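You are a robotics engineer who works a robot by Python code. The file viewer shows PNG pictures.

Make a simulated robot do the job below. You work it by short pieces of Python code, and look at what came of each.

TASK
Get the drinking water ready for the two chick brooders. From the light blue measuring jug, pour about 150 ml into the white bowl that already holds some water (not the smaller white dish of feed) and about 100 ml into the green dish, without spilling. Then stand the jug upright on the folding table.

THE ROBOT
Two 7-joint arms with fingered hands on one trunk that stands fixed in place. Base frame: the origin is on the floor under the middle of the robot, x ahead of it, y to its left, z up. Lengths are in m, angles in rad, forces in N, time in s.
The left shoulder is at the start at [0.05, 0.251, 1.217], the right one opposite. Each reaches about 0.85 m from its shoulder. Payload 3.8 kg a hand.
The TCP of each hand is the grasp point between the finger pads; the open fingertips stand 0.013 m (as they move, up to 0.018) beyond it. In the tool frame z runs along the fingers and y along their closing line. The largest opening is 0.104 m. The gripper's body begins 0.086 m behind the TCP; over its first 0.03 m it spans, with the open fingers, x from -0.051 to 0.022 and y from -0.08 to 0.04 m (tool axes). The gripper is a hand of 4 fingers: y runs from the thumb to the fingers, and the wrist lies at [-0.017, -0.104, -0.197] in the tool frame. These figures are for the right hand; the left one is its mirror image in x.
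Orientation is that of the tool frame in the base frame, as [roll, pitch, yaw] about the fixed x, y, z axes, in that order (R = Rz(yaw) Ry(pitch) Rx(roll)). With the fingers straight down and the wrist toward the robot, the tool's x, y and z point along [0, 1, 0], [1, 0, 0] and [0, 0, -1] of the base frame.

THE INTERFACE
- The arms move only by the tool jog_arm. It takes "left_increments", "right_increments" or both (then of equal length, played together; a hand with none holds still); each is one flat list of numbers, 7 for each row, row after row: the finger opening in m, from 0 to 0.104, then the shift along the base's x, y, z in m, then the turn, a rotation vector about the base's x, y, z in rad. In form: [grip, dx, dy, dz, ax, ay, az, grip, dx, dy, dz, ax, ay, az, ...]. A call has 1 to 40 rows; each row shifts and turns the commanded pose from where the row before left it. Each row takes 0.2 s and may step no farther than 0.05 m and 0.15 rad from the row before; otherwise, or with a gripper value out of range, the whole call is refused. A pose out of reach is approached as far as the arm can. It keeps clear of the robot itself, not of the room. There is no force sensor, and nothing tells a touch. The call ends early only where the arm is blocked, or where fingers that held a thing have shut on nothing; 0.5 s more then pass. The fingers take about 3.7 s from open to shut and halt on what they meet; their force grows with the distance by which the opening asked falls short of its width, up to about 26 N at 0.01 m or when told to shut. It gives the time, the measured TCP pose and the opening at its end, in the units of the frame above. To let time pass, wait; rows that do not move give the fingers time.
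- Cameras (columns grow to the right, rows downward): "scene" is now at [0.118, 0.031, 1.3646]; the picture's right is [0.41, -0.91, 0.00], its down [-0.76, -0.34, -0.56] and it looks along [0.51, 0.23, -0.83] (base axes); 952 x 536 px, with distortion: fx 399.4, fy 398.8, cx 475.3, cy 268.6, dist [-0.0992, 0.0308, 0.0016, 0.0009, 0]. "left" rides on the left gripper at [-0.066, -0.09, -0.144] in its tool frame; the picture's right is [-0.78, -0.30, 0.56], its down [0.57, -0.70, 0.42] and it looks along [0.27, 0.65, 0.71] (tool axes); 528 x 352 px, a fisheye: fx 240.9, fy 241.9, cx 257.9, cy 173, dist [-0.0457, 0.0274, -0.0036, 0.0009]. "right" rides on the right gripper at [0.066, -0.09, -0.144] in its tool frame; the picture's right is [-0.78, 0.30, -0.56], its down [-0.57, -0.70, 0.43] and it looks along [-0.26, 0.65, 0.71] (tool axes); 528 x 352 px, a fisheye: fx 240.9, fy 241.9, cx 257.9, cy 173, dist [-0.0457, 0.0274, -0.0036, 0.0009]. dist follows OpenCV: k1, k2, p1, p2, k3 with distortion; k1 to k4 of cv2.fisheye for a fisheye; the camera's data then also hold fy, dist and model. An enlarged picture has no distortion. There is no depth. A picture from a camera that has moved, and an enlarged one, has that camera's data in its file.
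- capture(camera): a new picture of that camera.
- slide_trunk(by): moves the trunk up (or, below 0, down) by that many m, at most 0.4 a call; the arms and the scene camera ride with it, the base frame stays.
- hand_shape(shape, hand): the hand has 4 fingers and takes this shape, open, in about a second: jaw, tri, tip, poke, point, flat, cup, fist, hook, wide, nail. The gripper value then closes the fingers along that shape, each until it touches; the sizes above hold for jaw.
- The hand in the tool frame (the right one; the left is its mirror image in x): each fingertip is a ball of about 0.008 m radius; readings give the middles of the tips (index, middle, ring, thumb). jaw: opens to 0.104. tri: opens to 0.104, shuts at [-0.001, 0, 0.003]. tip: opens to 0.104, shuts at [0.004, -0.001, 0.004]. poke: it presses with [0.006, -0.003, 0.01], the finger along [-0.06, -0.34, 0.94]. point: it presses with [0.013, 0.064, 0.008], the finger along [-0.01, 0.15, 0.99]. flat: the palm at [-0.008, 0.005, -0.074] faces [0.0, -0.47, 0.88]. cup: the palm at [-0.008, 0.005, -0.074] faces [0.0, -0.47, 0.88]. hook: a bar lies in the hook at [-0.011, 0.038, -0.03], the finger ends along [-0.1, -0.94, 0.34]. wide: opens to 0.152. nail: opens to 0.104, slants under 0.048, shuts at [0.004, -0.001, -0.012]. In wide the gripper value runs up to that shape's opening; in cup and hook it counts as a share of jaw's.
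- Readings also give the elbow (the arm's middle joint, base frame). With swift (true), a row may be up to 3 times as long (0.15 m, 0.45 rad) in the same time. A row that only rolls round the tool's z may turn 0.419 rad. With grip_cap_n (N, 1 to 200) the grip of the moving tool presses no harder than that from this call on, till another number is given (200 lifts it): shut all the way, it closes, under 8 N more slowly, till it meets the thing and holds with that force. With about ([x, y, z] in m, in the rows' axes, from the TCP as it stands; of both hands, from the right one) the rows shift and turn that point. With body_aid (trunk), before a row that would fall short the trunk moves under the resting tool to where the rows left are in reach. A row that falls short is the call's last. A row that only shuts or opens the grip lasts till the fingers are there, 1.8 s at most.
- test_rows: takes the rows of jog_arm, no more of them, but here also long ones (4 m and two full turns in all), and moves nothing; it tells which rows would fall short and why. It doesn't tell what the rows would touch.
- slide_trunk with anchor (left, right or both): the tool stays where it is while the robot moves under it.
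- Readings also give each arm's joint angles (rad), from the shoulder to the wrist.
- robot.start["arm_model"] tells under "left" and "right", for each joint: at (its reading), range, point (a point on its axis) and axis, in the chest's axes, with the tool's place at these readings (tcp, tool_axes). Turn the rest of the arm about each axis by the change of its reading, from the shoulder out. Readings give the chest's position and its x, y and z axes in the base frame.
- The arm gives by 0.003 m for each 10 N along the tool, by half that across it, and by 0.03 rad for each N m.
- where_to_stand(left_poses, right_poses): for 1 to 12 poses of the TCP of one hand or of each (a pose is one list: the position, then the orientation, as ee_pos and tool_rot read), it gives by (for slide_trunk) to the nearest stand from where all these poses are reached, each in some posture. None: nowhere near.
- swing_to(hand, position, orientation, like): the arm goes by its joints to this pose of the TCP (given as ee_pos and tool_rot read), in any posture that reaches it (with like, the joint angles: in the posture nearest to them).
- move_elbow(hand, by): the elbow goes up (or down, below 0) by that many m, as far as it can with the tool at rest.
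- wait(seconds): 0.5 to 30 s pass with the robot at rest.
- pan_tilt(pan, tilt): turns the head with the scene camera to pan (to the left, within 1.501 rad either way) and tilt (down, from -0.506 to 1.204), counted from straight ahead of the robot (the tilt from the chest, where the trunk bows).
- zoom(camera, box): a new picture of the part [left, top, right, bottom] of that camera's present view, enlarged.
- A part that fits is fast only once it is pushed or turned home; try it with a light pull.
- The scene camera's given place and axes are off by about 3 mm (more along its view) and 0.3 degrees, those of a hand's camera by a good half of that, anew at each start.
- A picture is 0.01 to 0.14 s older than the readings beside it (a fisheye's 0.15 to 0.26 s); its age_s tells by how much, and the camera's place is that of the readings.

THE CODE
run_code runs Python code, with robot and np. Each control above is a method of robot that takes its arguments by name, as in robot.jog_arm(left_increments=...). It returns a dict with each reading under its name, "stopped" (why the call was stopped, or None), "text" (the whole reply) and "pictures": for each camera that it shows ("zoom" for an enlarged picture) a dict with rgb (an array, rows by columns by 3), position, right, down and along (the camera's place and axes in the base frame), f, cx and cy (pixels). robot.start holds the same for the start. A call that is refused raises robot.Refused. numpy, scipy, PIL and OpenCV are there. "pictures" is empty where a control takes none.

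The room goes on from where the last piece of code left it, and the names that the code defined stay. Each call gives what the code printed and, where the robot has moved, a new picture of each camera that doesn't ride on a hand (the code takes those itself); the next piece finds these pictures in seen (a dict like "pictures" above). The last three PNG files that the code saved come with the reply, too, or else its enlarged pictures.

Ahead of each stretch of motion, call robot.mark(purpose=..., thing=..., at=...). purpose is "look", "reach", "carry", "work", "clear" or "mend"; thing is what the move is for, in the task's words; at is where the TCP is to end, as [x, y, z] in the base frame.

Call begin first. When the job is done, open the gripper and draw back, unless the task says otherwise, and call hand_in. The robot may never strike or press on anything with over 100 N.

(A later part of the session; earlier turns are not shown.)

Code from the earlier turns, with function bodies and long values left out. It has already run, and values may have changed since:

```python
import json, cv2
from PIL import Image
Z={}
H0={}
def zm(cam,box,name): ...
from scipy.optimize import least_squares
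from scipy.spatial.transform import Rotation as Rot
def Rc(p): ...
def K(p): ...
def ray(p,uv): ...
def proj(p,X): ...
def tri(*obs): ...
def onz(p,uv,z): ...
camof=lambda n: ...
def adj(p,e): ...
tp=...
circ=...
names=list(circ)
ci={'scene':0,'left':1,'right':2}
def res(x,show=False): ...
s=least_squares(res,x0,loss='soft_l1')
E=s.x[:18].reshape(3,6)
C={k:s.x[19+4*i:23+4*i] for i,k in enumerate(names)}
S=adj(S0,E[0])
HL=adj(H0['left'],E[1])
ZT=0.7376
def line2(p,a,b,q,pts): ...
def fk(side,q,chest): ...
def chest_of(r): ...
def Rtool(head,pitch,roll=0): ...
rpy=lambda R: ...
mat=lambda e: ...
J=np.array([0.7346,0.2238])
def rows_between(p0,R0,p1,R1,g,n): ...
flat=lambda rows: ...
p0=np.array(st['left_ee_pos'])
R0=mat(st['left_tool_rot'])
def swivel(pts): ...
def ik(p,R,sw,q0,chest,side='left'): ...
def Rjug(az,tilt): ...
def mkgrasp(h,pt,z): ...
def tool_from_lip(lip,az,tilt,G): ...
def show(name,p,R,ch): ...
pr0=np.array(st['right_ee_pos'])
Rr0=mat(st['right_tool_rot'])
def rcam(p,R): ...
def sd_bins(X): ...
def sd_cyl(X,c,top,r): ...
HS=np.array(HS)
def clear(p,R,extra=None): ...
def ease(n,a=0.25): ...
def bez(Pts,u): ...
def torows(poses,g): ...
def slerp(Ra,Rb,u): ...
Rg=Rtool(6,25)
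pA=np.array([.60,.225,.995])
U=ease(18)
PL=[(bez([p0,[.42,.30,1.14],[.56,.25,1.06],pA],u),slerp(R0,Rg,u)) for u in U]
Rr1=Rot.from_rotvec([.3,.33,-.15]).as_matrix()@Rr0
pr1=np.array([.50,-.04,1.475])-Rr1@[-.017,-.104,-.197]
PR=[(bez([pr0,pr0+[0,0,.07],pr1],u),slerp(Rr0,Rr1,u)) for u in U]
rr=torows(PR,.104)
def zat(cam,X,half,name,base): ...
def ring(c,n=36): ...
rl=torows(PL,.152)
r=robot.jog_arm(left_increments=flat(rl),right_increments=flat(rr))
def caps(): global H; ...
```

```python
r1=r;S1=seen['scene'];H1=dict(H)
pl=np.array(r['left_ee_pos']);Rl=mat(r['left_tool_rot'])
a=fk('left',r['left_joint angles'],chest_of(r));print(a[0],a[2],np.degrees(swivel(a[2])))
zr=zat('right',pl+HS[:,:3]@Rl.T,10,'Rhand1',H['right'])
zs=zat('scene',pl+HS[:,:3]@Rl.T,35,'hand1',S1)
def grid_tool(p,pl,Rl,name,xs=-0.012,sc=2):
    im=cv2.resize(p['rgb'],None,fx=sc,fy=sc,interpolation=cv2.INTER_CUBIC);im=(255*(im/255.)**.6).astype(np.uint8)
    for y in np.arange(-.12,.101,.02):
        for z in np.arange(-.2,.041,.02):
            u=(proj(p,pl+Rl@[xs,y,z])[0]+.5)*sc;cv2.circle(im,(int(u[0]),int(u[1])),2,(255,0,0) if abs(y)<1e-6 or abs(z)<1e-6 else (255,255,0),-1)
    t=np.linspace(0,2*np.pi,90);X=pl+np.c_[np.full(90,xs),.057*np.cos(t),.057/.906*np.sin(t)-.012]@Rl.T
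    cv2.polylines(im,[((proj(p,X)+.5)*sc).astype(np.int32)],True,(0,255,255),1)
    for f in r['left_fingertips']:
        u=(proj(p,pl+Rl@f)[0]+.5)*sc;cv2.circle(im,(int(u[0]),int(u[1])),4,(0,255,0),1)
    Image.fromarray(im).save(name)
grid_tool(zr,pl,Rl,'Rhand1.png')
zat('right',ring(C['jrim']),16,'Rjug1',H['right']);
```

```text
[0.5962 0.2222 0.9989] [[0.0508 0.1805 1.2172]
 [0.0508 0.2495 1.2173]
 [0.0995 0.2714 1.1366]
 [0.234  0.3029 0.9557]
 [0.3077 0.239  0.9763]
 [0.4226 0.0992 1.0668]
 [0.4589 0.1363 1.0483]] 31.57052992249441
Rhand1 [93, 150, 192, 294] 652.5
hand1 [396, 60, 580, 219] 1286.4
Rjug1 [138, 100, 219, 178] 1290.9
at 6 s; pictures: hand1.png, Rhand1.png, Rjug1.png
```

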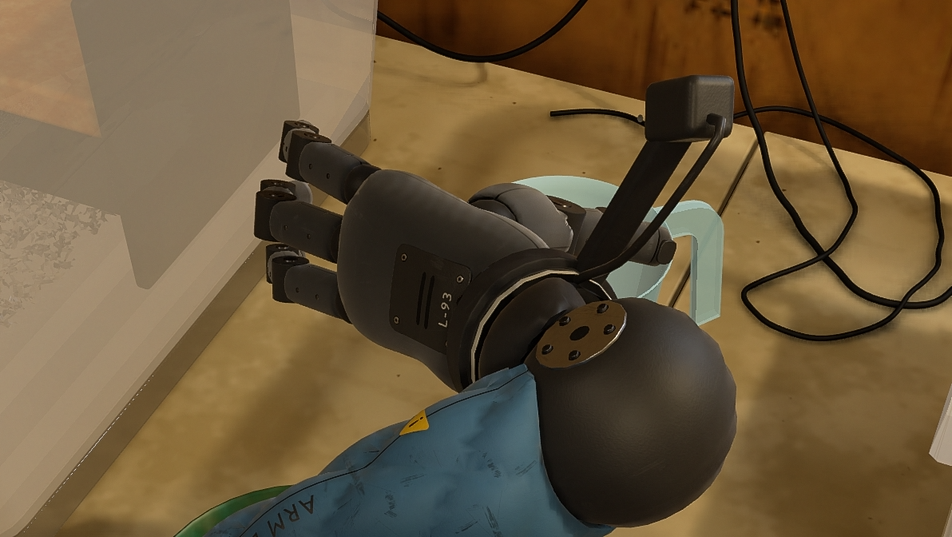

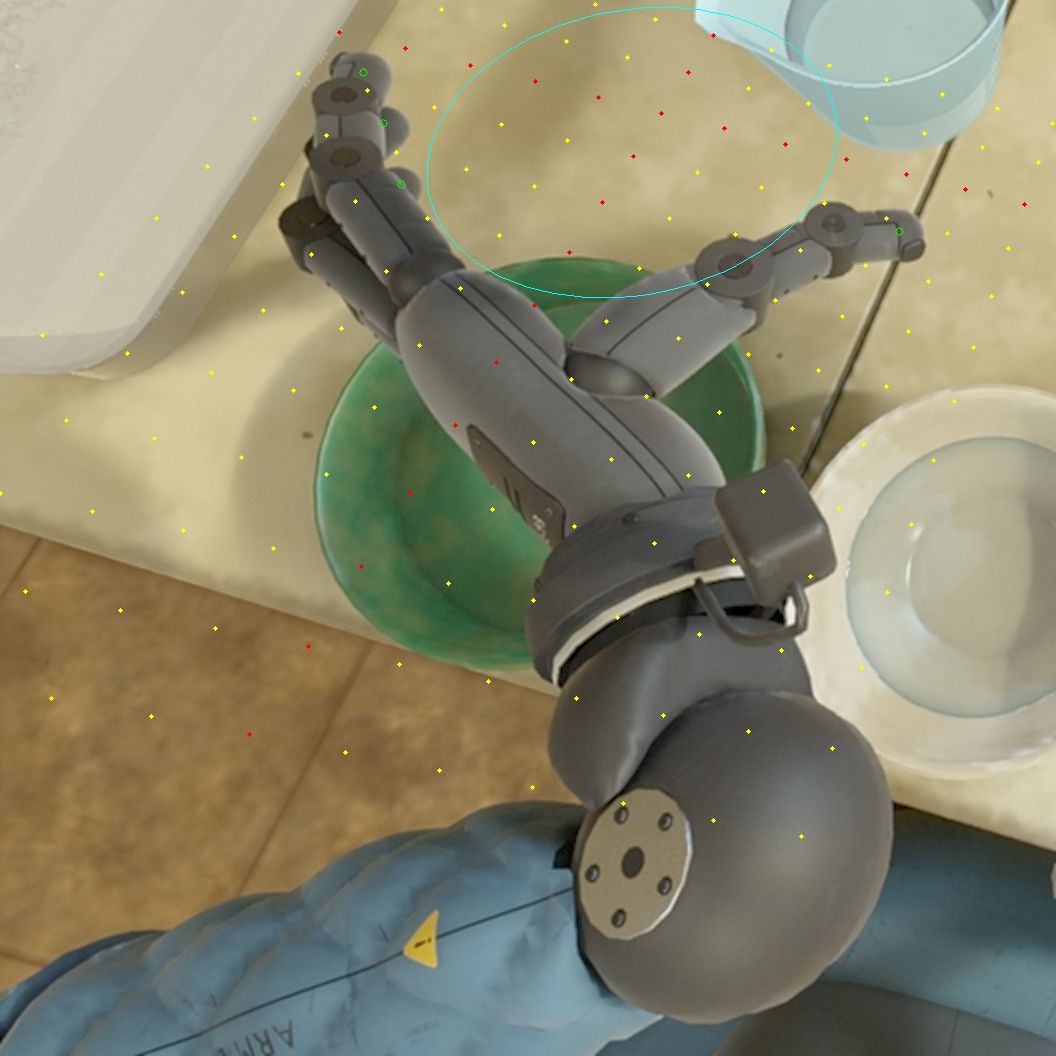

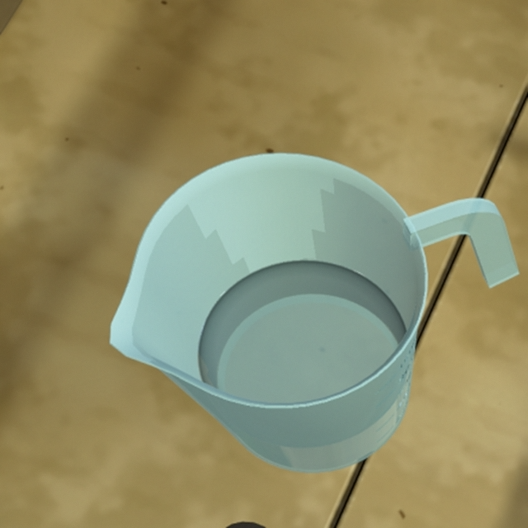

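```python
def totool(p,pl,Rl):
    q=dict(p);q['position']=Rl.T@(p['position']-pl)
    for k in('right','down','along'):q[k]=Rl.T@p[k]
    return q
LT=totool(H1['left'],pl,Rl);RT=totool(Z['Rhand1'],pl,Rl);ST=totool(Z['hand1'],pl,Rl)
LT0=totool(H0['left'],p0,R0);BT0=totool(Z['binL'],p0,R0)
print('wide thumb mid cap',tri((LT,(255,252)),(RT,(367,132))))
print('wide thumb dist cap',tri((LT,(287,295)),(RT,(417,111))))
print('wide thumb tip',tri((LT,(291,333)),(RT,(450,117))))
print('wide index PIP cap',tri((RT,(173,78)),(ST,(305,135))))
print('wide index DIP cap',tri((RT,(171,47)),(ST,(300,123))))
print('jaw thumb mid cap',tri((LT0,(252,248)),(BT0,(417,68))))
print('jaw thumb dist cap',tri((LT0,(284,278)),(BT0,(431,143))))
print('jaw thumb tip',tri((LT0,(291,296)),(BT0,(432,182))))
print('jaw idx PIP',tri((LT0,(232,141)),(BT0,(560,32))))
print('jaw idx DIP',tri((LT0,(248,151)),(BT0,(588,71))))
print('jaw idx tip',tri((LT0,(252,159)),(BT0,(596,91))))
def onx(p,uv,x):
    d=ray(p,uv);t=(x-p['position'][0])/d[:,0];return p['position']+d*t[:,None]
print('outline',onx(RT,np.array([(395,75),(388,150),(440,230),(470,270),(520,290),(560,340),(420,280),(400,340),(440,410)])/2,-.012))
print('thumb',onx(RT,np.array([(610,370),(600,310),(650,280),(700,265),(725,238),(790,228),(825,203),(900,210)])/2,0))
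w=a[2][5];print('wrist r',112/1286.4*((w-S1['position'])@S1['along']))
print('wrist c',tri((RT,(367,428)),(ST,(630,412))))
```

```text
wide thumb mid cap (array([-0.013 , -0.0441, -0.0519]), [0.0006, 0.0006])
wide thumb dist cap (array([-0.0068, -0.0639, -0.0227]), [0.0005, 0.0005])
wide thumb tip (array([ 0.0037, -0.084 , -0.0134]), [0.0009, 0.0009])
wide index PIP cap (array([-0.025 ,  0.065 , -0.0547]), [0.0025, 0.0025])
wide index DIP cap (array([-0.0264,  0.0764, -0.0347]), [0.0014, 0.0014])
jaw thumb mid cap (array([-0.0158, -0.0432, -0.0555]), [0.0004, 0.0004])
jaw thumb dist cap (array([-0.0107, -0.0537, -0.0232]), [0.0005, 0.0005])
jaw thumb tip (array([-0.0022, -0.0606, -0.0036]), [0.0002, 0.0002])
jaw idx PIP (array([-0.018 ,  0.0461, -0.0399]), [0.0008, 0.0008])
jaw idx DIP (array([-0.0171,  0.0555, -0.0149]), [0.0, 0.0])
jaw idx tip (array([-0.0123,  0.0599, -0.0007]), [0.0001, 0.0001])
outline [[-0.012   0.0763 -0.0116]
 [-0.012   0.0622 -0.04  ]
 [-0.012   0.0346 -0.0631]
 [-0.012   0.0206 -0.0738]
 [-0.012   0.0055 -0.0765]
 [-0.012  -0.0118 -0.0892]
 [-0.012   0.0305 -0.0805]
 [-0.012   0.0249 -0.0999]
 [-0.012   0.0051 -0.117 ]]
thumb [[ 0.     -0.0236 -0.0881]
 [ 0.     -0.0121 -0.0696]
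 [ 0.     -0.0203 -0.0555]
 [ 0.     -0.0313 -0.046 ]
 [ 0.     -0.0339 -0.0339]
 [ 0.     -0.0507 -0.0241]
 [ 0.     -0.0572 -0.0108]
 [ 0.     -0.0807 -0.0061]]
wrist r 0.03635999855077758
wrist c (array([ 0.0123, -0.1049, -0.2007]), [0.0009, 0.0009])
at 6 s; pictures: none, as the robot has not moved
```

```python
P={n:adj(Z[n],E[ci[camof(n)]]) for n in Z}
def overlay(p,curves,name,sc=2,gamma=1.,crop=None,dots=True):
    im=cv2.resize(p['rgb'],None,fx=sc,fy=sc,interpolation=cv2.INTER_CUBIC);im=(255*(im/255.)**gamma).astype(np.uint8)
    cols=[(255,0,0),(255,255,0),(0,0,255),(255,0,255),(0,255,0),(255,128,0)]
    for i,X in enumerate(curves):
        u=(proj(p,X)+.5)*sc-.5
        for v in u:
            if np.abs(v).max()<1e4:cv2.circle(im,(int(round(v[0]*16)),int(round(v[1]*16))),16,cols[i%6],-1,cv2.LINE_AA,4)
    if crop: im=im[crop[1]*sc:crop[3]*sc,crop[0]*sc:crop[2]*sc]
    Image.fromarray(im).save(name)
def sil_r(p,pts,c):
    d=ray(p,pts);o=p['position'];t=-((o[:2]-c)@d[:,:2].T)/(d[:,:2]**2).sum(1);X=o+d*t[:,None]
    return np.c_[np.linalg.norm(X[:,:2]-c,axis=1),X[:,2]]
cur=[ring(C['jrim'],90),ring(C['jbase'],90),ring(C['jwat'],90)]+[ring([*J,z,.0506+(z-.7406)*.085],90) for z in(.77,.812,.85)]
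overlay(P['jug2'],cur,'o1.png',crop=[200,20,720,537]);overlay(P['Rjug1'],cur[:3],'o2.png')
zat('left',np.r_[ring(C['jrim']),ring(C['jbase'])],10,'Ljug1',H1['left']);overlay(Z['Ljug1'],cur,'Ljug1.png')
```

```text
Ljug1 [223, 230, 350, 345] 745.7
at 6 s; pictures: o1.png, o2.png, Ljug1.png
```

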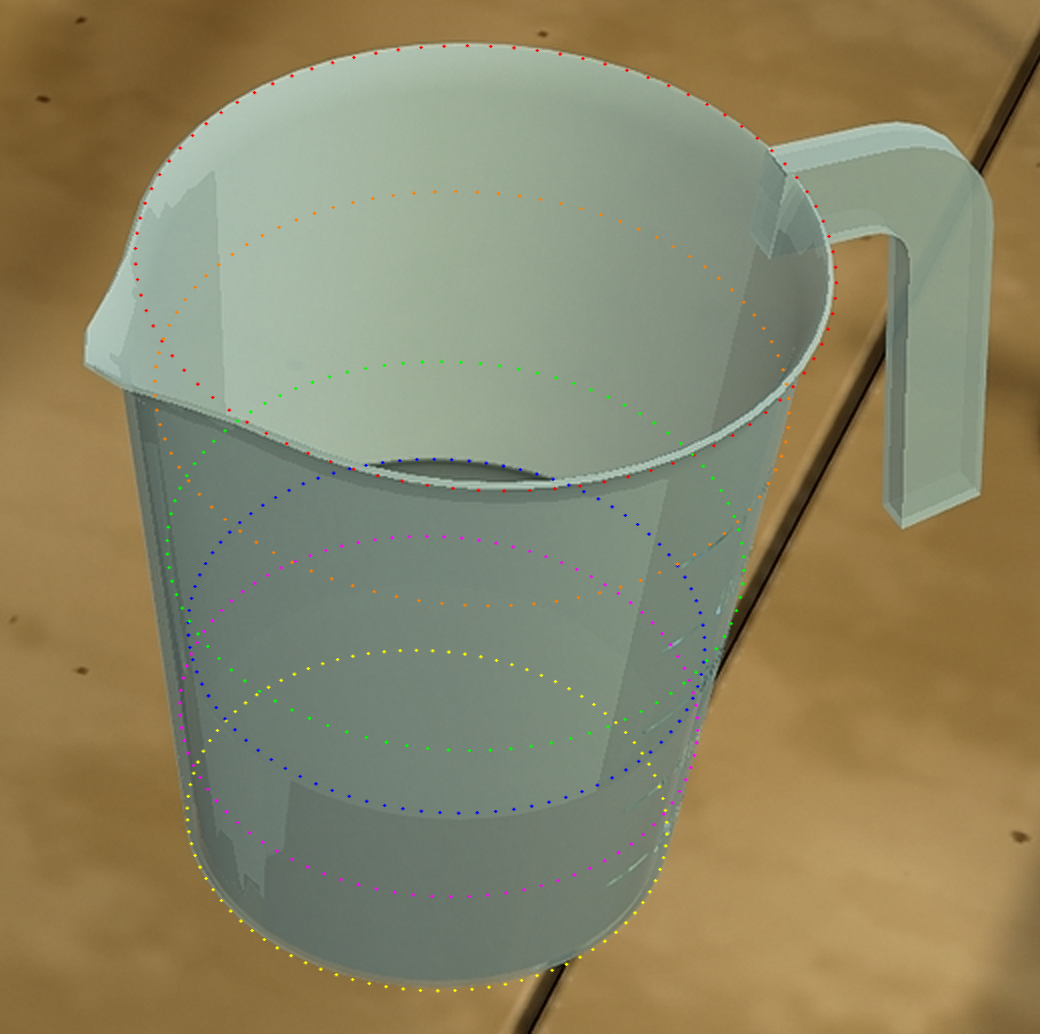

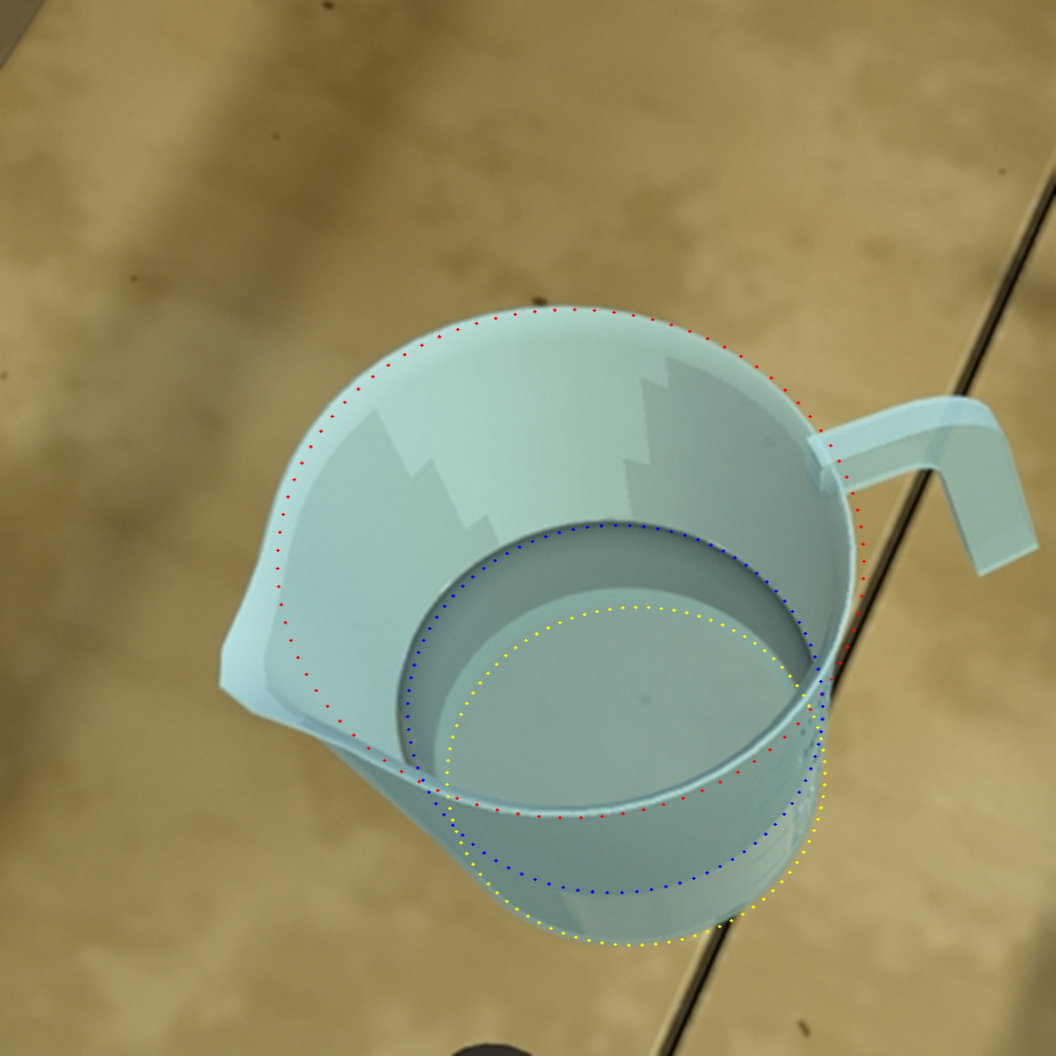

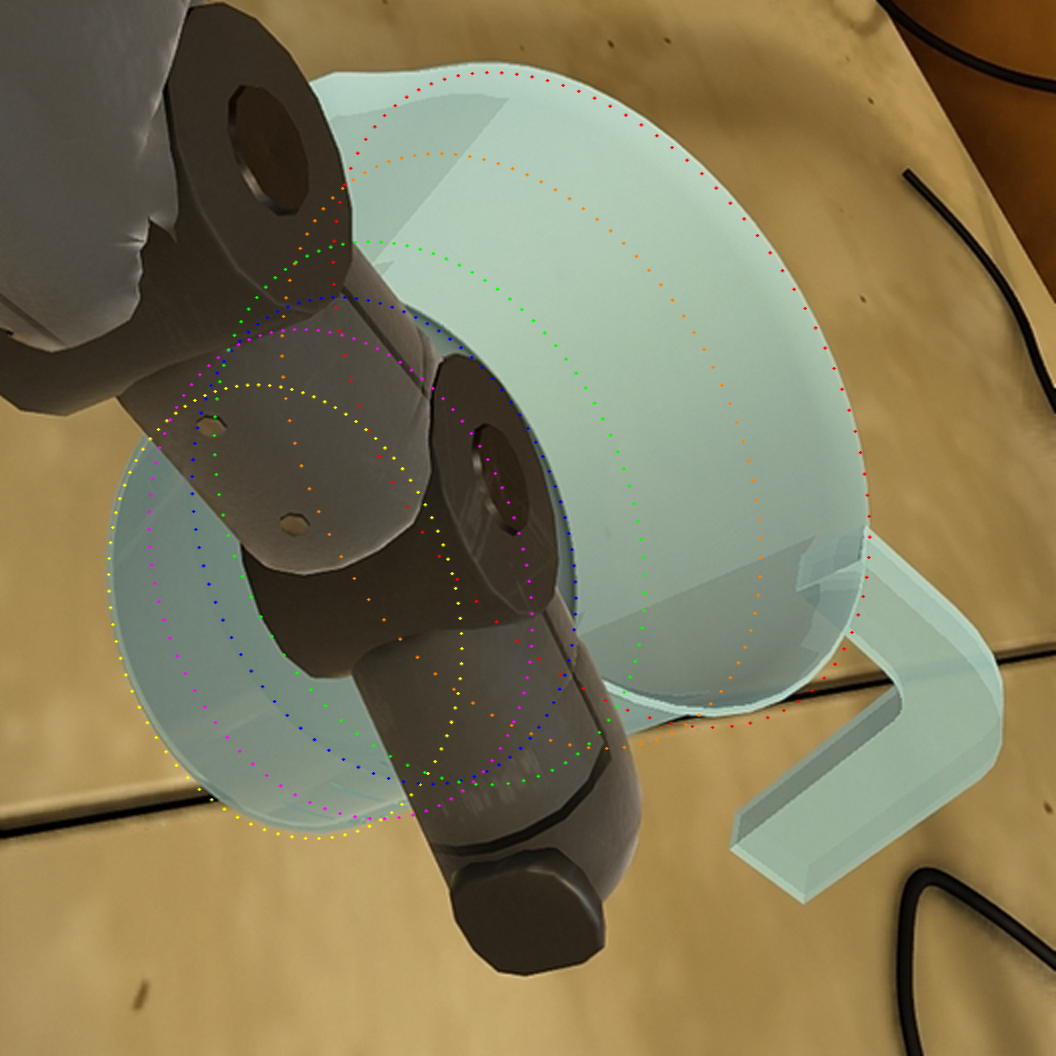

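```python
zat('right',[[.42,0.0,1.09],[.42,-.08,1.09]],18,'Rcorner',H1['right']);zat('scene',[[.42,0.0,1.09],[.42,-.08,1.09]],35,'corner',S1);
zat('right',ring(C['wrim']),4,'Rw1',H1['right']);
```

```text
Rcorner [206, 294, 293, 343] 1163.6
corner [598, 164, 753, 263] 2045.6
Rw1 [162, 210, 235, 283] 1411.0
at 6 s; pictures: Rcorner.png, corner.png, Rw1.png
```

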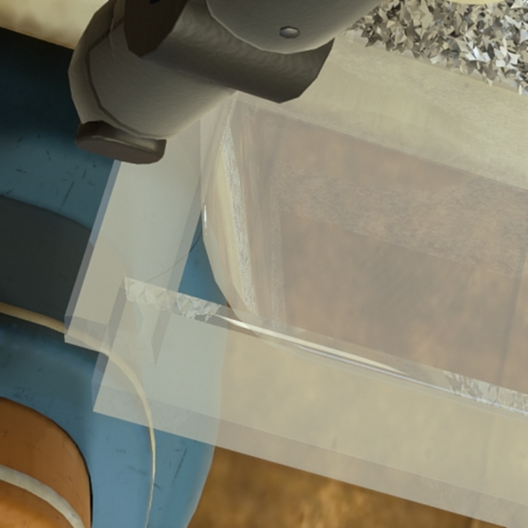

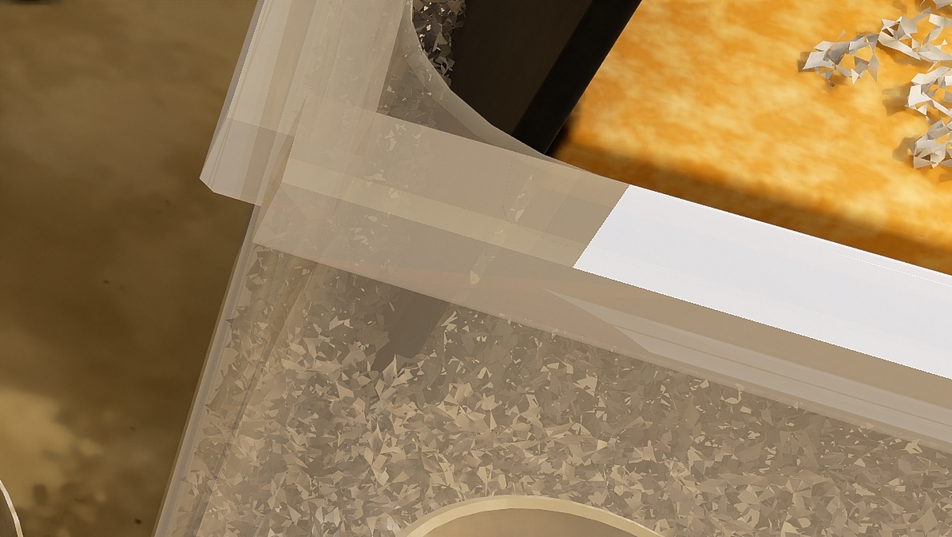

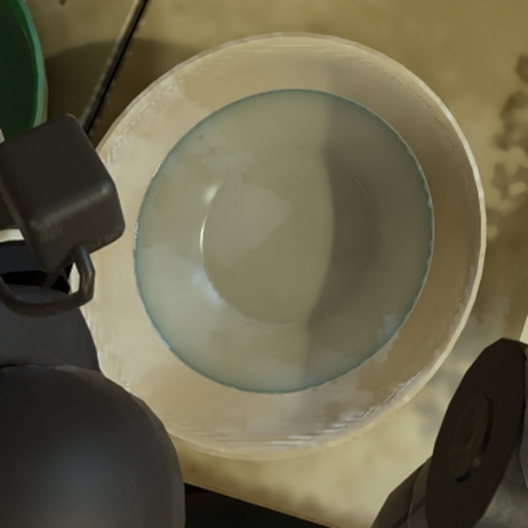

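```python
P={n:adj(Z[n],E[ci[camof(n)]]) for n in Z}
for D in(Z,P):
    print(tri((D['Rcorner'],(94,411)),(D['corner'],(283,182))),tri((D['Rcorner'],(65,342)),(D['corner'],(228,119))),tri((D['Rcorner'],(125,279)),(D['corner'],(304,94))))
def refine(p,c,n=120,w=6,mode='edge',mask=None,sign=0):
    X=ring(c,n);u=proj(p,X);c2=np.array(c,float);c2[3]+=1e-3
    t=np.roll(u,-1,0)-np.roll(u,1,0);nn=np.c_[t[:,1],-t[:,0]];nn/=np.linalg.norm(nn,axis=1)[:,None]
    nn*=np.sign(((proj(p,ring(c2,n))-u)*nn).sum(1))[:,None]
    im=p['rgb'].astype(np.float32);im=cv2.GaussianBlur(im,(0,0),.8)
    g=np.log(im[...,0]+5) if mode=='red' else (np.log(im[...,0]+5)-np.log(im[...,1]+5) if mode=='rg' else np.log(im.mean(2)+5))
    s=np.arange(-w,w+.01,.25);out=[]
    for i in range(n):
        if mask is not None and not mask(360*i/n):continue
        q=u[i]+s[:,None]*nn[i]
        if q.min()<1 or q[:,0].max()>im.shape[1]-2 or q[:,1].max()>im.shape[0]-2:continue
        v=cv2.remap(g,q[:,0].astype(np.float32)[None],q[:,1].astype(np.float32)[None],cv2.INTER_CUBIC)[0]
        d=v[4:]-v[:-4];d=np.abs(d) if sign==0 else d*sign;k=d.argmax()
        if 0<k<len(d)-1:out.append(q[k+2])
    return np.array(out)
def fitc(obs,c0,fix={}):
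    free=[i for i in range(4) if i not in fix]
    def full(x):
        c=np.array(c0,float);c[free]=x
        for k,v in fix.items():c[k]=v
        return c
    def f(x):
        c=full(x);return np.concatenate([np.linalg.norm(onz(p,u,c[2])[:,:2]-c[:2],axis=1)-c[3] for p,u in obs])/.0002
    s=least_squares(f,np.array(c0)[free],loss='soft_l1');s=least_squares(f,s.x,loss='cauchy');return full(s.x),np.median(np.abs(s.fun))*.2
for D in(Z,P):
    ob=[(D[n],refine(P[n],C['wwat'],mode='red',sign=1,w=8,mask=m)) for n,m in(('w0',lambda a:a<125 or a>250),('Rw1',None),('Lw0',lambda a:a<60 or a>190))]
    cw,e=fitc(ob,C['wwat']);print(cw,e)
    for o in ob:print('  ',fitc([o],cw,{2:cw[2]}))
```

```text
(array([ 0.389 , -0.0013,  1.1259]), [0.0004, 0.0004]) (array([0.3997, 0.0097, 1.1259]), [0.0004, 0.0004]) (array([ 0.4137, -0.0002,  1.1234]), [0.0011, 0.0011])
(array([ 0.3863, -0.0012,  1.1225]), [0.0003, 0.0003]) (array([0.3971, 0.0098, 1.1222]), [0.0001, 0.0001]) (array([ 0.4113, -0.0002,  1.1196]), [0.0004, 0.0004])
[0.4998 0.0802 0.7862 0.0624] 0.307653353644001
   (array([0.4991, 0.0795, 0.7862, 0.0631]), np.float64(0.08440280312368986))
   (array([0.4997, 0.0803, 0.7862, 0.0624]), np.float64(0.10420472368716585))
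   (array([0.501 , 0.0807, 0.7862, 0.0629]), np.float64(0.07143686655590453))
[0.499  0.0805 0.7809 0.0631] 0.2578175611190059
   (array([0.4979, 0.0793, 0.7809, 0.063 ]), np.float64(0.09652862185804967))
   (array([0.4988, 0.0805, 0.7809, 0.0631]), np.float64(0.10679315936373142))
   (array([0.4993, 0.0807, 0.7809, 0.0632]), np.float64(0.055600501083295784))
at 6 s; pictures: none, as the robot has not moved
```

```python
def sd_bins(X):
    X=np.atleast_2d(X);z=np.clip(X[:,2],ZT,1.127);k=(z-ZT)/(1.125-ZT);lipb=np.clip((z-1.06)/.03,0,1)*.016
    xf=.455-.052*k-lipb;out=[]
    for sgn,ye in((1,-.04+.035*k+lipb),(-1,.475-.035*k-lipb)):
        d=np.c_[xf-X[:,0],sgn*(X[:,1]-ye),X[:,2]-1.127];out.append(np.linalg.norm(np.maximum(d,0),axis=1)+np.minimum(d.max(1),0))
    return out
def track(p,c,fixz=True,**k):
    w=k.pop('w',7);u=refine(p,c,w=w,**k);c2,e=fitc([(p,u)],c,{2:c[2]});u=refine(p,c2,w=2.5,**k);c2,e=fitc([(p,u)],c2,{2:c[2]})
    d=np.abs(np.linalg.norm(onz(p,u,c2[2])[:,:2]-c2[:2],axis=1)-c2[3]);return u[d<.0005],c2,e
nosp=lambda a:abs((a-136+180)%360-180)>75
OB=[]
cj=C['jrim']+[0,.001,0,0]
for key,n,c,k in [('jrim','jug2',cj,dict(mode='rg',sign=1,mask=lambda a:a<61 or a>330)),('jrim','jug2',cj,dict(sign=-1,mask=lambda a:211<a<300)),
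 ('jrim','Rjug1',cj+[0,.001,0,0],dict(sign=-1,mask=nosp)),('jrim','Rjug',cj,dict(sign=-1,mask=nosp)),('jrim','Ljug',cj,dict(sign=-1,mask=nosp)),('jrim','Ljug1',cj+[0,.001,0,0],dict(sign=-1,mask=lambda a:a<61 or a>240)),
 ('jbase','jug2',C['jbase'],dict(mode='rg',sign=1,mask=lambda a:125<a<270)),('jbase','Rjug1',C['jbase'],dict(mode='rg',sign=1,mask=lambda a:160<a<280)),('jbase','Rjug',C['jbase'],dict(mode='rg',sign=1,mask=lambda a:160<a<280)),('jbase','Ljug',C['jbase'],dict(mode='rg',sign=1,mask=lambda a:95<a<230)),('jbase','Ljug1',C['jbase'],dict(mode='rg',sign=1,mask=lambda a:150<a<275)),
 ('wwat','w0',C['wwat'],dict(mode='red',sign=1,mask=lambda a:a<125 or a>250)),('wwat','Rw1',C['wwat'],dict(mode='red',sign=1)),('wwat','Lw0',C['wwat'],dict(mode='red',sign=1,mask=lambda a:a<60 or a>190)),
 ('grim','g0',C['grim'],dict(mode='rg',sign=1,mask=lambda a:a<125 or a>305)),('grim','Lg0',C['grim'],dict(mode='rg',sign=1,mask=lambda a:a<80 or a>230))]:
    u,c2,e=track(P[n],c,**k);OB.append((key,n,u));print(key,n,len(u),c2,round(e,3))
for n,pts in dict(Rjug1=[(402,514),(269.5,150.5),(501,86),(138,68),(67,139),(164,2.5)],Ljug1=[(305.5,22),(334,20),(431.5,149.5),(194.5,506),(523.5,403.5)]).items():print(n,onz(P[n],pts,.738))
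for o in tp:print(onz(P[o[0][0]],o[0][1],.738))
```

```text
jrim jug2 30 [0.7355 0.2246 0.8794 0.0639] 0.059
jrim jug2 29 [0.735  0.2249 0.8794 0.0645] 0.048
jrim Rjug1 66 [0.7343 0.2259 0.8794 0.0644] 0.079
jrim Rjug 70 [0.7345 0.2242 0.8794 0.0641] 0.056
jrim Ljug 66 [0.7356 0.2236 0.8794 0.0641] 0.063
jrim Ljug1 59 [0.7322 0.2258 0.8794 0.0647] 0.079
jbase jug2 47 [0.7359 0.2246 0.7406 0.0511] 0.089
jbase Rjug1 38 [0.7343 0.226  0.7406 0.0511] 0.114
jbase Rjug 38 [0.7345 0.2244 0.7406 0.0508] 0.13
jbase Ljug 43 [0.7359 0.2239 0.7406 0.051 ] 0.102
jbase Ljug1 39 [0.7328 0.2263 0.7406 0.0514] 0.089
wwat w0 78 [0.4998 0.0796 0.7779 0.0634] 0.099
wwat Rw1 114 [0.4987 0.0806 0.7779 0.0634] 0.104
wwat Lw0 75 [0.5003 0.079  0.7779 0.0635] 0.056
grim g0 60 [0.4894 0.2798 0.7919 0.09  ] 0.097
grim Lg0 68 [0.4897 0.2794 0.7919 0.0903] 0.135
Rjug1 [[0.6823 0.1543 0.738 ]
 [0.8619 0.3086 0.738 ]
 [0.9609 0.2022 0.738 ]
 [0.8817 0.3974 0.738 ]
 [0.8228 0.4115 0.738 ]
 [0.9292 0.4037 0.738 ]]
Ljug1 [[0.9267 0.4032 0.738 ]
 [0.9599 0.4082 0.738 ]
 [1.0011 0.3005 0.738 ]
 [0.7378 0.1426 0.738 ]
 [0.9733 0.1495 0.738 ]]
[[0.9613 0.4057 0.738 ]]
[[0.9285 0.4009 0.738 ]]
[[0.9752 0.4692 0.738 ]]
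[[0.6822 0.153  0.738 ]]
[[0.7827 0.1079 0.738 ]]
[[0.8222 0.4087 0.738 ]]
[[0.4628 0.3997 0.738 ]]
[[0.4251 0.0591 0.738 ]]
at 6 s; pictures: none, as the robot has not moved
```

```python
tp2=[list(o) for o in tp]
tp2[0]+=[('Ljug1',(334,20))];tp2[1]+=[('Ljug1',(305.5,22)),('Rjug1',(164,2.5))];tp2[3]+=[('Rjug1',(402,514))];tp2[5]+=[('Rjug1',(67,139))]
tp2+=[[('jug',(480,72)),('Ljug1',(431.5,149.5))],[('jug',(722,168)),('Ljug1',(523.5,403.5))],[('Ljug',(64,385)),('Rjug1',(269.5,150.5))]]
Rr_1=mat(r1['right_tool_rot'])
def view(n): return {'scene':0,'left':1,'right':2}[camof(n)]+(2 if n in('Ljug1','Rjug1','Rw1','Rcorner','Rhand1') else 0)
RV=[np.eye(3),R0,Rr0,Rl,Rr_1];cv_=[0,1,2,1,2]
sig=np.array([[.003]*3+[.004]*3,[.0015]*3+[.0025]*3,[.0015]*3+[.0025]*3]);sg2=np.array([.0005]*3+[.0015]*3)
OB2=OB+[('wrim',n,np.array(u)) for n,u in circ['wrim'][:2]]+[('wrim','Rw1',np.array([(296,32),(400,63),(486,215),(440,368),(275,460),(150,92)]))]+[('jwat',n,np.array(u)) for n,u in circ['jwat']]
def cams(x):
    Ec=x[:18].reshape(3,6);Ev=x[43:73].reshape(5,6)
    return [np.r_[RV[v]@Ec[cv_[v],:3],RV[v]@Ec[cv_[v],3:]]+Ev[v] for v in range(5)]
def res2(x):
    ev=cams(x);zt=x[18];r=[(x[:18].reshape(3,6)/sig).ravel(),(x[43:73].reshape(5,6)/sg2).ravel()]
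    Q={n:adj(Z[n],ev[view(n)]) for n in Z}
    for o in tp2:
        X=np.array([onz(Q[n],uv,zt)[0] for n,uv in o]); r.append(((X-X.mean(0))[:,:2]/0.0005).ravel())
    for k,n,u in OB2:
        i=names.index(k);c=x[19+4*i:23+4*i];X=onz(Q[n],u,c[2]);r.append((np.linalg.norm(X[:,:2]-c[:2],axis=1)-c[3])/(.0005 if len(u)>20 else .001))
    r.append((x[19:21]-x[23:25])/.0003); r.append((x[19:21]-x[27:29])/.001)
    return np.concatenate(r)
s2=least_squares(res2,np.r_[np.zeros(18),s.x[18:],np.zeros(30)],loss='soft_l1')
sd=np.sqrt(np.diag(np.linalg.inv(s2.jac.T@s2.jac)))
print(s2.x[:18].reshape(3,6),s2.x[43:].reshape(5,6),s2.x[18],sd[18])
C2={k:s2.x[19+4*i:23+4*i] for i,k in enumerate(names)}
for i,k in enumerate(names):print(k,C2[k],sd[19+4*i:23+4*i])
```

```text
[[-0.0008 -0.0005 -0.005  -0.0004  0.0006  0.0007]
 [-0.0003 -0.0014  0.0019  0.0011  0.0031  0.0009]
 [ 0.      0.0002 -0.002   0.0003 -0.0003  0.0024]] [[-0.     -0.     -0.0001 -0.0001  0.0001  0.0001]
 [-0.0001 -0.0001  0.0001  0.0009  0.001  -0.0003]
 [-0.0002 -0.      0.0008  0.      0.0003  0.0002]
 [ 0.0002  0.     -0.0002  0.0002 -0.0001  0.0004]
 [ 0.0001  0.0001 -0.0004 -0.0004  0.0001 -0.0009]] 0.7370119398847058 0.0027178340140942567
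jrim [0.7345 0.2237 0.8802 0.0642] [0.0014 0.0009 0.0022 0.0002]
jbase [0.7347 0.2238 0.742  0.051 ] [0.0015 0.0009 0.0027 0.0002]
jwat [0.734  0.2234 0.7918 0.0519] [0.0016 0.001  0.0027 0.0008]
grim [0.4894 0.2796 0.7923 0.0901] [0.0009 0.001  0.0025 0.0004]
wrim [0.4997 0.0789 0.8206 0.0832] [0.0011 0.001  0.0025 0.0004]
wwat [0.4997 0.0793 0.778  0.0633] [0.001  0.001  0.0025 0.0002]
at 6 s; pictures: none, as the robot has not moved
```

```python
C=C2;ZT=.737;Ec=s2.x[:18].reshape(3,6)
robot.mark(purpose='reach',thing='light blue measuring jug',at=[0.729,0.222,0.813])
r=robot.slide_trunk(by=-0.11,anchor='right');print(r['text']);caps()
```

```text
time: 8.4
left_ee_pos: [0.6, 0.2234, 0.8868]
left_tool_rot: [-3.141, 1.131, -3.038]
left_width: 0.1507
left_shape: wide
left_fingertips: [[-0.0146, 0.0831, -0.0155], [0.0112, 0.0844, -0.0132], [0.0375, 0.0827, -0.0165], [0.0009, -0.0829, -0.0139]]
left_joint angles: [0.611, 0.204, -0.696, 1.939, -0.813, -1.833, 2.375]
left_elbow: [0.2398, 0.2965, 0.8252]
right_ee_pos: [0.5394, 0.026, 1.2666]
right_tool_rot: [-2.786, -0.266, 1.375]
right_width: 0.1039
right_shape: jaw
right_fingertips: [[0.0119, 0.0594, 0.0032], [-0.0113, 0.0602, 0.0043], [-0.0346, 0.0605, -0.0001], [-0.001, -0.0601, 0.0007]]
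right_joint angles: [2.295, -0.005, -1.114, 0.831, 1.553, -1.899, 1.169]
right_elbow: [0.3498, -0.2229, 1.2874]
trunk travel left (down, up): [-0.259, 0.497]
chest position: [0.0654, 0.001, 1.1066]
chest axes: [[0.9856, -0.0001, -0.1692], [0.0, 1.0, -0.0004], [0.1692, 0.0004, 0.9856]]
head pan, tilt: [0.422, 0.977]
at 8 s; pictures: scene, left.png, right.png
```

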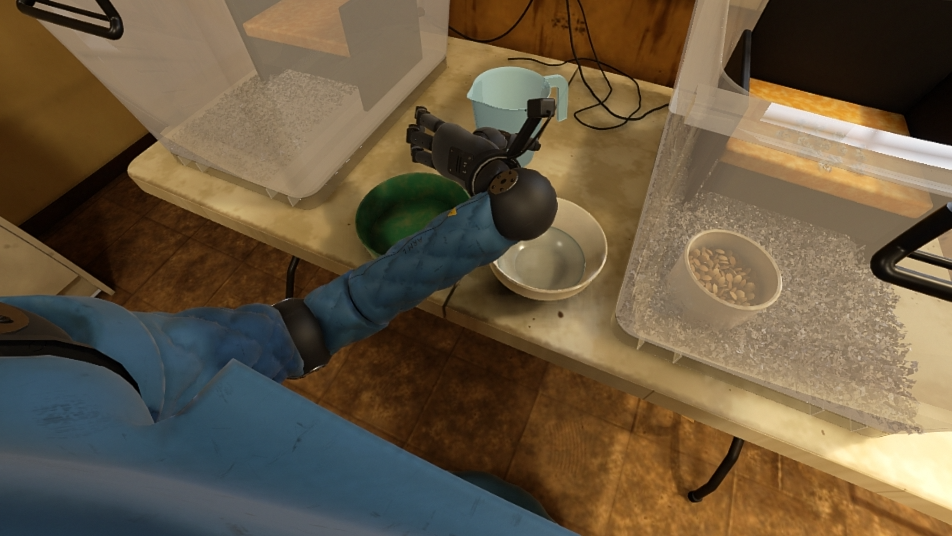

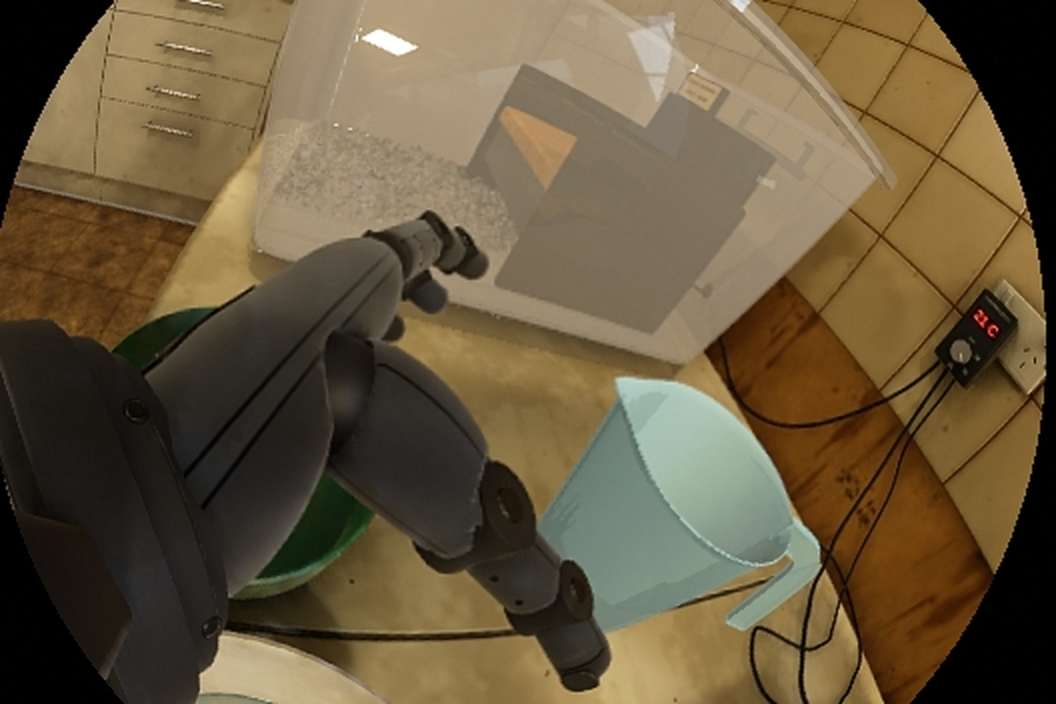

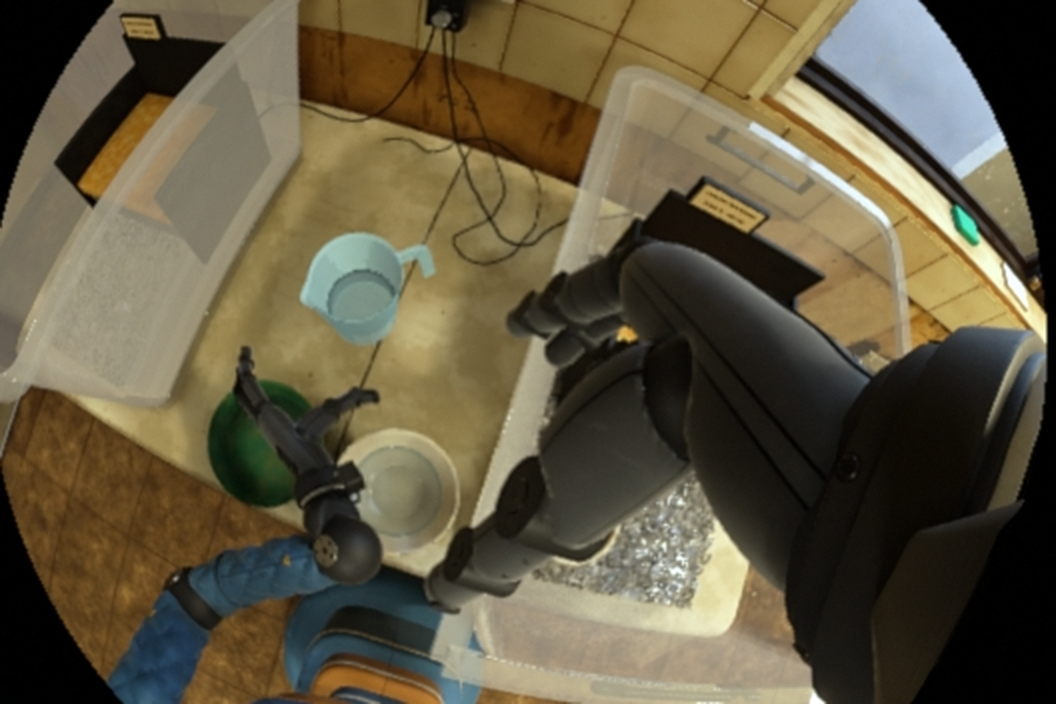

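```python
r2=r;S2=seen['scene'];H2=dict(H);ch2=chest_of(r);q2=np.array(r['left_joint angles'])
pl2=np.array(r['left_ee_pos']);Rl2=mat(r['left_tool_rot'])
a=fk('left',q2,ch2);print(a[0]-pl2,np.degrees(swivel(a[2])),a[2])
def fix(p,r,cam):
    if cam=='scene':return adj(p,Ec[0])
    R=mat(r[cam+'_tool_rot']);e=Ec[ci[cam]];return adj(p,np.r_[R@e[:3],R@e[3:]])
Wr=ring(C['wrim'],180);Gr=ring(C['grim'],180)
def segd(a,b,X):
    t=np.clip((X-a)@(b-a)/((b-a)@(b-a)),0,1);return np.linalg.norm(X-a-t[:,None]*(b-a),axis=1).min()
def gp(h,pt,z,d=.006,yc=.002):
    hh=np.radians(h);return np.r_[J-d*np.array([np.cos(hh),np.sin(hh)])-yc*np.array([-np.sin(hh),np.cos(hh)]),z],Rtool(h,pt)
for h in(10,15,20,25):
  for pt,z in((22,.814),(25,.812)):
    for sw in(25,45):
        p,R=gp(h,pt,z);q,e=ik(p,R,np.radians(sw),np.array([.83,0,-.6,.94,-.83,-1.35,2.78]),ch2);a=fk('left',q,ch2)[2]
        print(h,pt,sw,np.round(q[[1,3,6]],2),round(e,3),'elb',np.round(a[3],3),'fore',round(segd(a[4],a[5],Wr),3),'neck',round(segd(a[5],a[6],Wr),3))
    p,R=gp(h,pt,z);print('   ',robot.test_rows(left_increments=flat(rows_between(pl2,Rl2,p,R,.152,10)))['text'].split('\n')[0])
pz=zat('left',np.r_[ring(C['jrim']),ring(C['jbase'])],8,'Ljug2',H2['left'])
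overlay(fix(pz,r2,'left'),[ring(C['jrim'],90),ring(C['jbase'],90),ring(C['jwat'],90),[[.6783,.2784,.8801]]],'Ljug2.png')
a=fk('left',q2,ch2)[2]
pz=zat('right',a[3:7],20,'Rarm',H2['right']);overlay(fix(pz,r2,'right'),[np.linspace(a[3],a[4],20),np.linspace(a[4],a[5],20)]+[ring([*(a[4]+(a[5]-a[4])*t),.04]) for t in(0,.5,1)],'Rarm.png')
pz=zat('scene',a[3:7],45,'arm',S2);overlay(fix(pz,r2,'scene'),[np.linspace(a[3],a[4],20),np.linspace(a[4],a[5],20)]+[a[4]+(a[5]-a[4])*t+.04*ring([0,0,0,1])@Rc(S2) for t in(0,.5,1)],'arm.png',sc=1)
```

```text
[-0.0051 -0.0006  0.0025] 26.610439018910995 [[0.0814 0.181  1.1047]
 [0.0814 0.25   1.1048]
 [0.1221 0.2697 1.0193]
 [0.2392 0.2969 0.8259]
 [0.3109 0.2331 0.853 ]
 [0.4216 0.0997 0.9574]
 [0.4578 0.1368 0.9388]]
10 22 25 [0.01 1.11 2.76] 0.0 elb [0.303 0.236 0.869] fore 0.039 neck 0.041
10 22 45 [0.13 1.11 2.91] 0.0 elb [0.327 0.269 0.894] fore 0.051 neck 0.041
    every row is in reach
10 25 25 [0.01 1.11 2.71] 0.0 elb [0.306 0.235 0.872] fore 0.044 neck 0.047
10 25 45 [0.13 1.11 2.86] 0.0 elb [0.329 0.269 0.897] fore 0.057 neck 0.047
    every row is in reach
15 22 25 [-0.04  0.99  2.83] 0.0 elb [0.315 0.219 0.883] fore 0.043 neck 0.043
15 22 45 [0.07 0.99 2.96] 0.0 elb [0.336 0.248 0.905] fore 0.052 neck 0.043
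    every row is in reach
15 25 25 [-0.04  1.    2.78] 0.0 elb [0.318 0.22  0.885] fore 0.049 neck 0.049
15 25 45 [0.07 1.   2.92] 0.0 elb [0.338 0.249 0.908] fore 0.059 neck 0.049
    every row is in reach
20 22 25 [-0.1   0.84  2.91] 0.0 elb [0.328 0.201 0.9  ] fore 0.051 neck 0.047
20 22 45 [-0.    0.84  3.02] 0.0 elb [0.345 0.225 0.918] fore 0.052 neck 0.047
    every row is in reach
20 25 25 [-0.09  0.85  2.86] 0.0 elb [0.33  0.202 0.903] fore 0.057 neck 0.054
20 25 45 [0.   0.85 2.98] 0.0 elb [0.347 0.226 0.921] fore 0.06 neck 0.054
    every row is in reach
25 22 25 [-0.16  0.64  3.01] 0.0 elb [0.341 0.18  0.925] fore 0.054 neck 0.054
25 22 45 [-0.09  0.64  3.09] 0.0 elb [0.354 0.196 0.938] fore 0.055 neck 0.054
    every row is in reach
25 25 25 [-0.16  0.65  2.96] 0.0 elb [0.343 0.181 0.927] fore 0.061 neck 0.06
25 25 45 [-0.09  0.65  3.05] 0.0 elb [0.356 0.198 0.941] fore 0.063 neck 0.06
    every row is in reach
Ljug2 [254, 184, 404, 326] 598.9
Rarm [76, 234, 194, 321] 579.6
arm [249, 143, 565, 388] 839.1
at 8 s; pictures: scene, Ljug2.png, Rarm.png, arm.png
```

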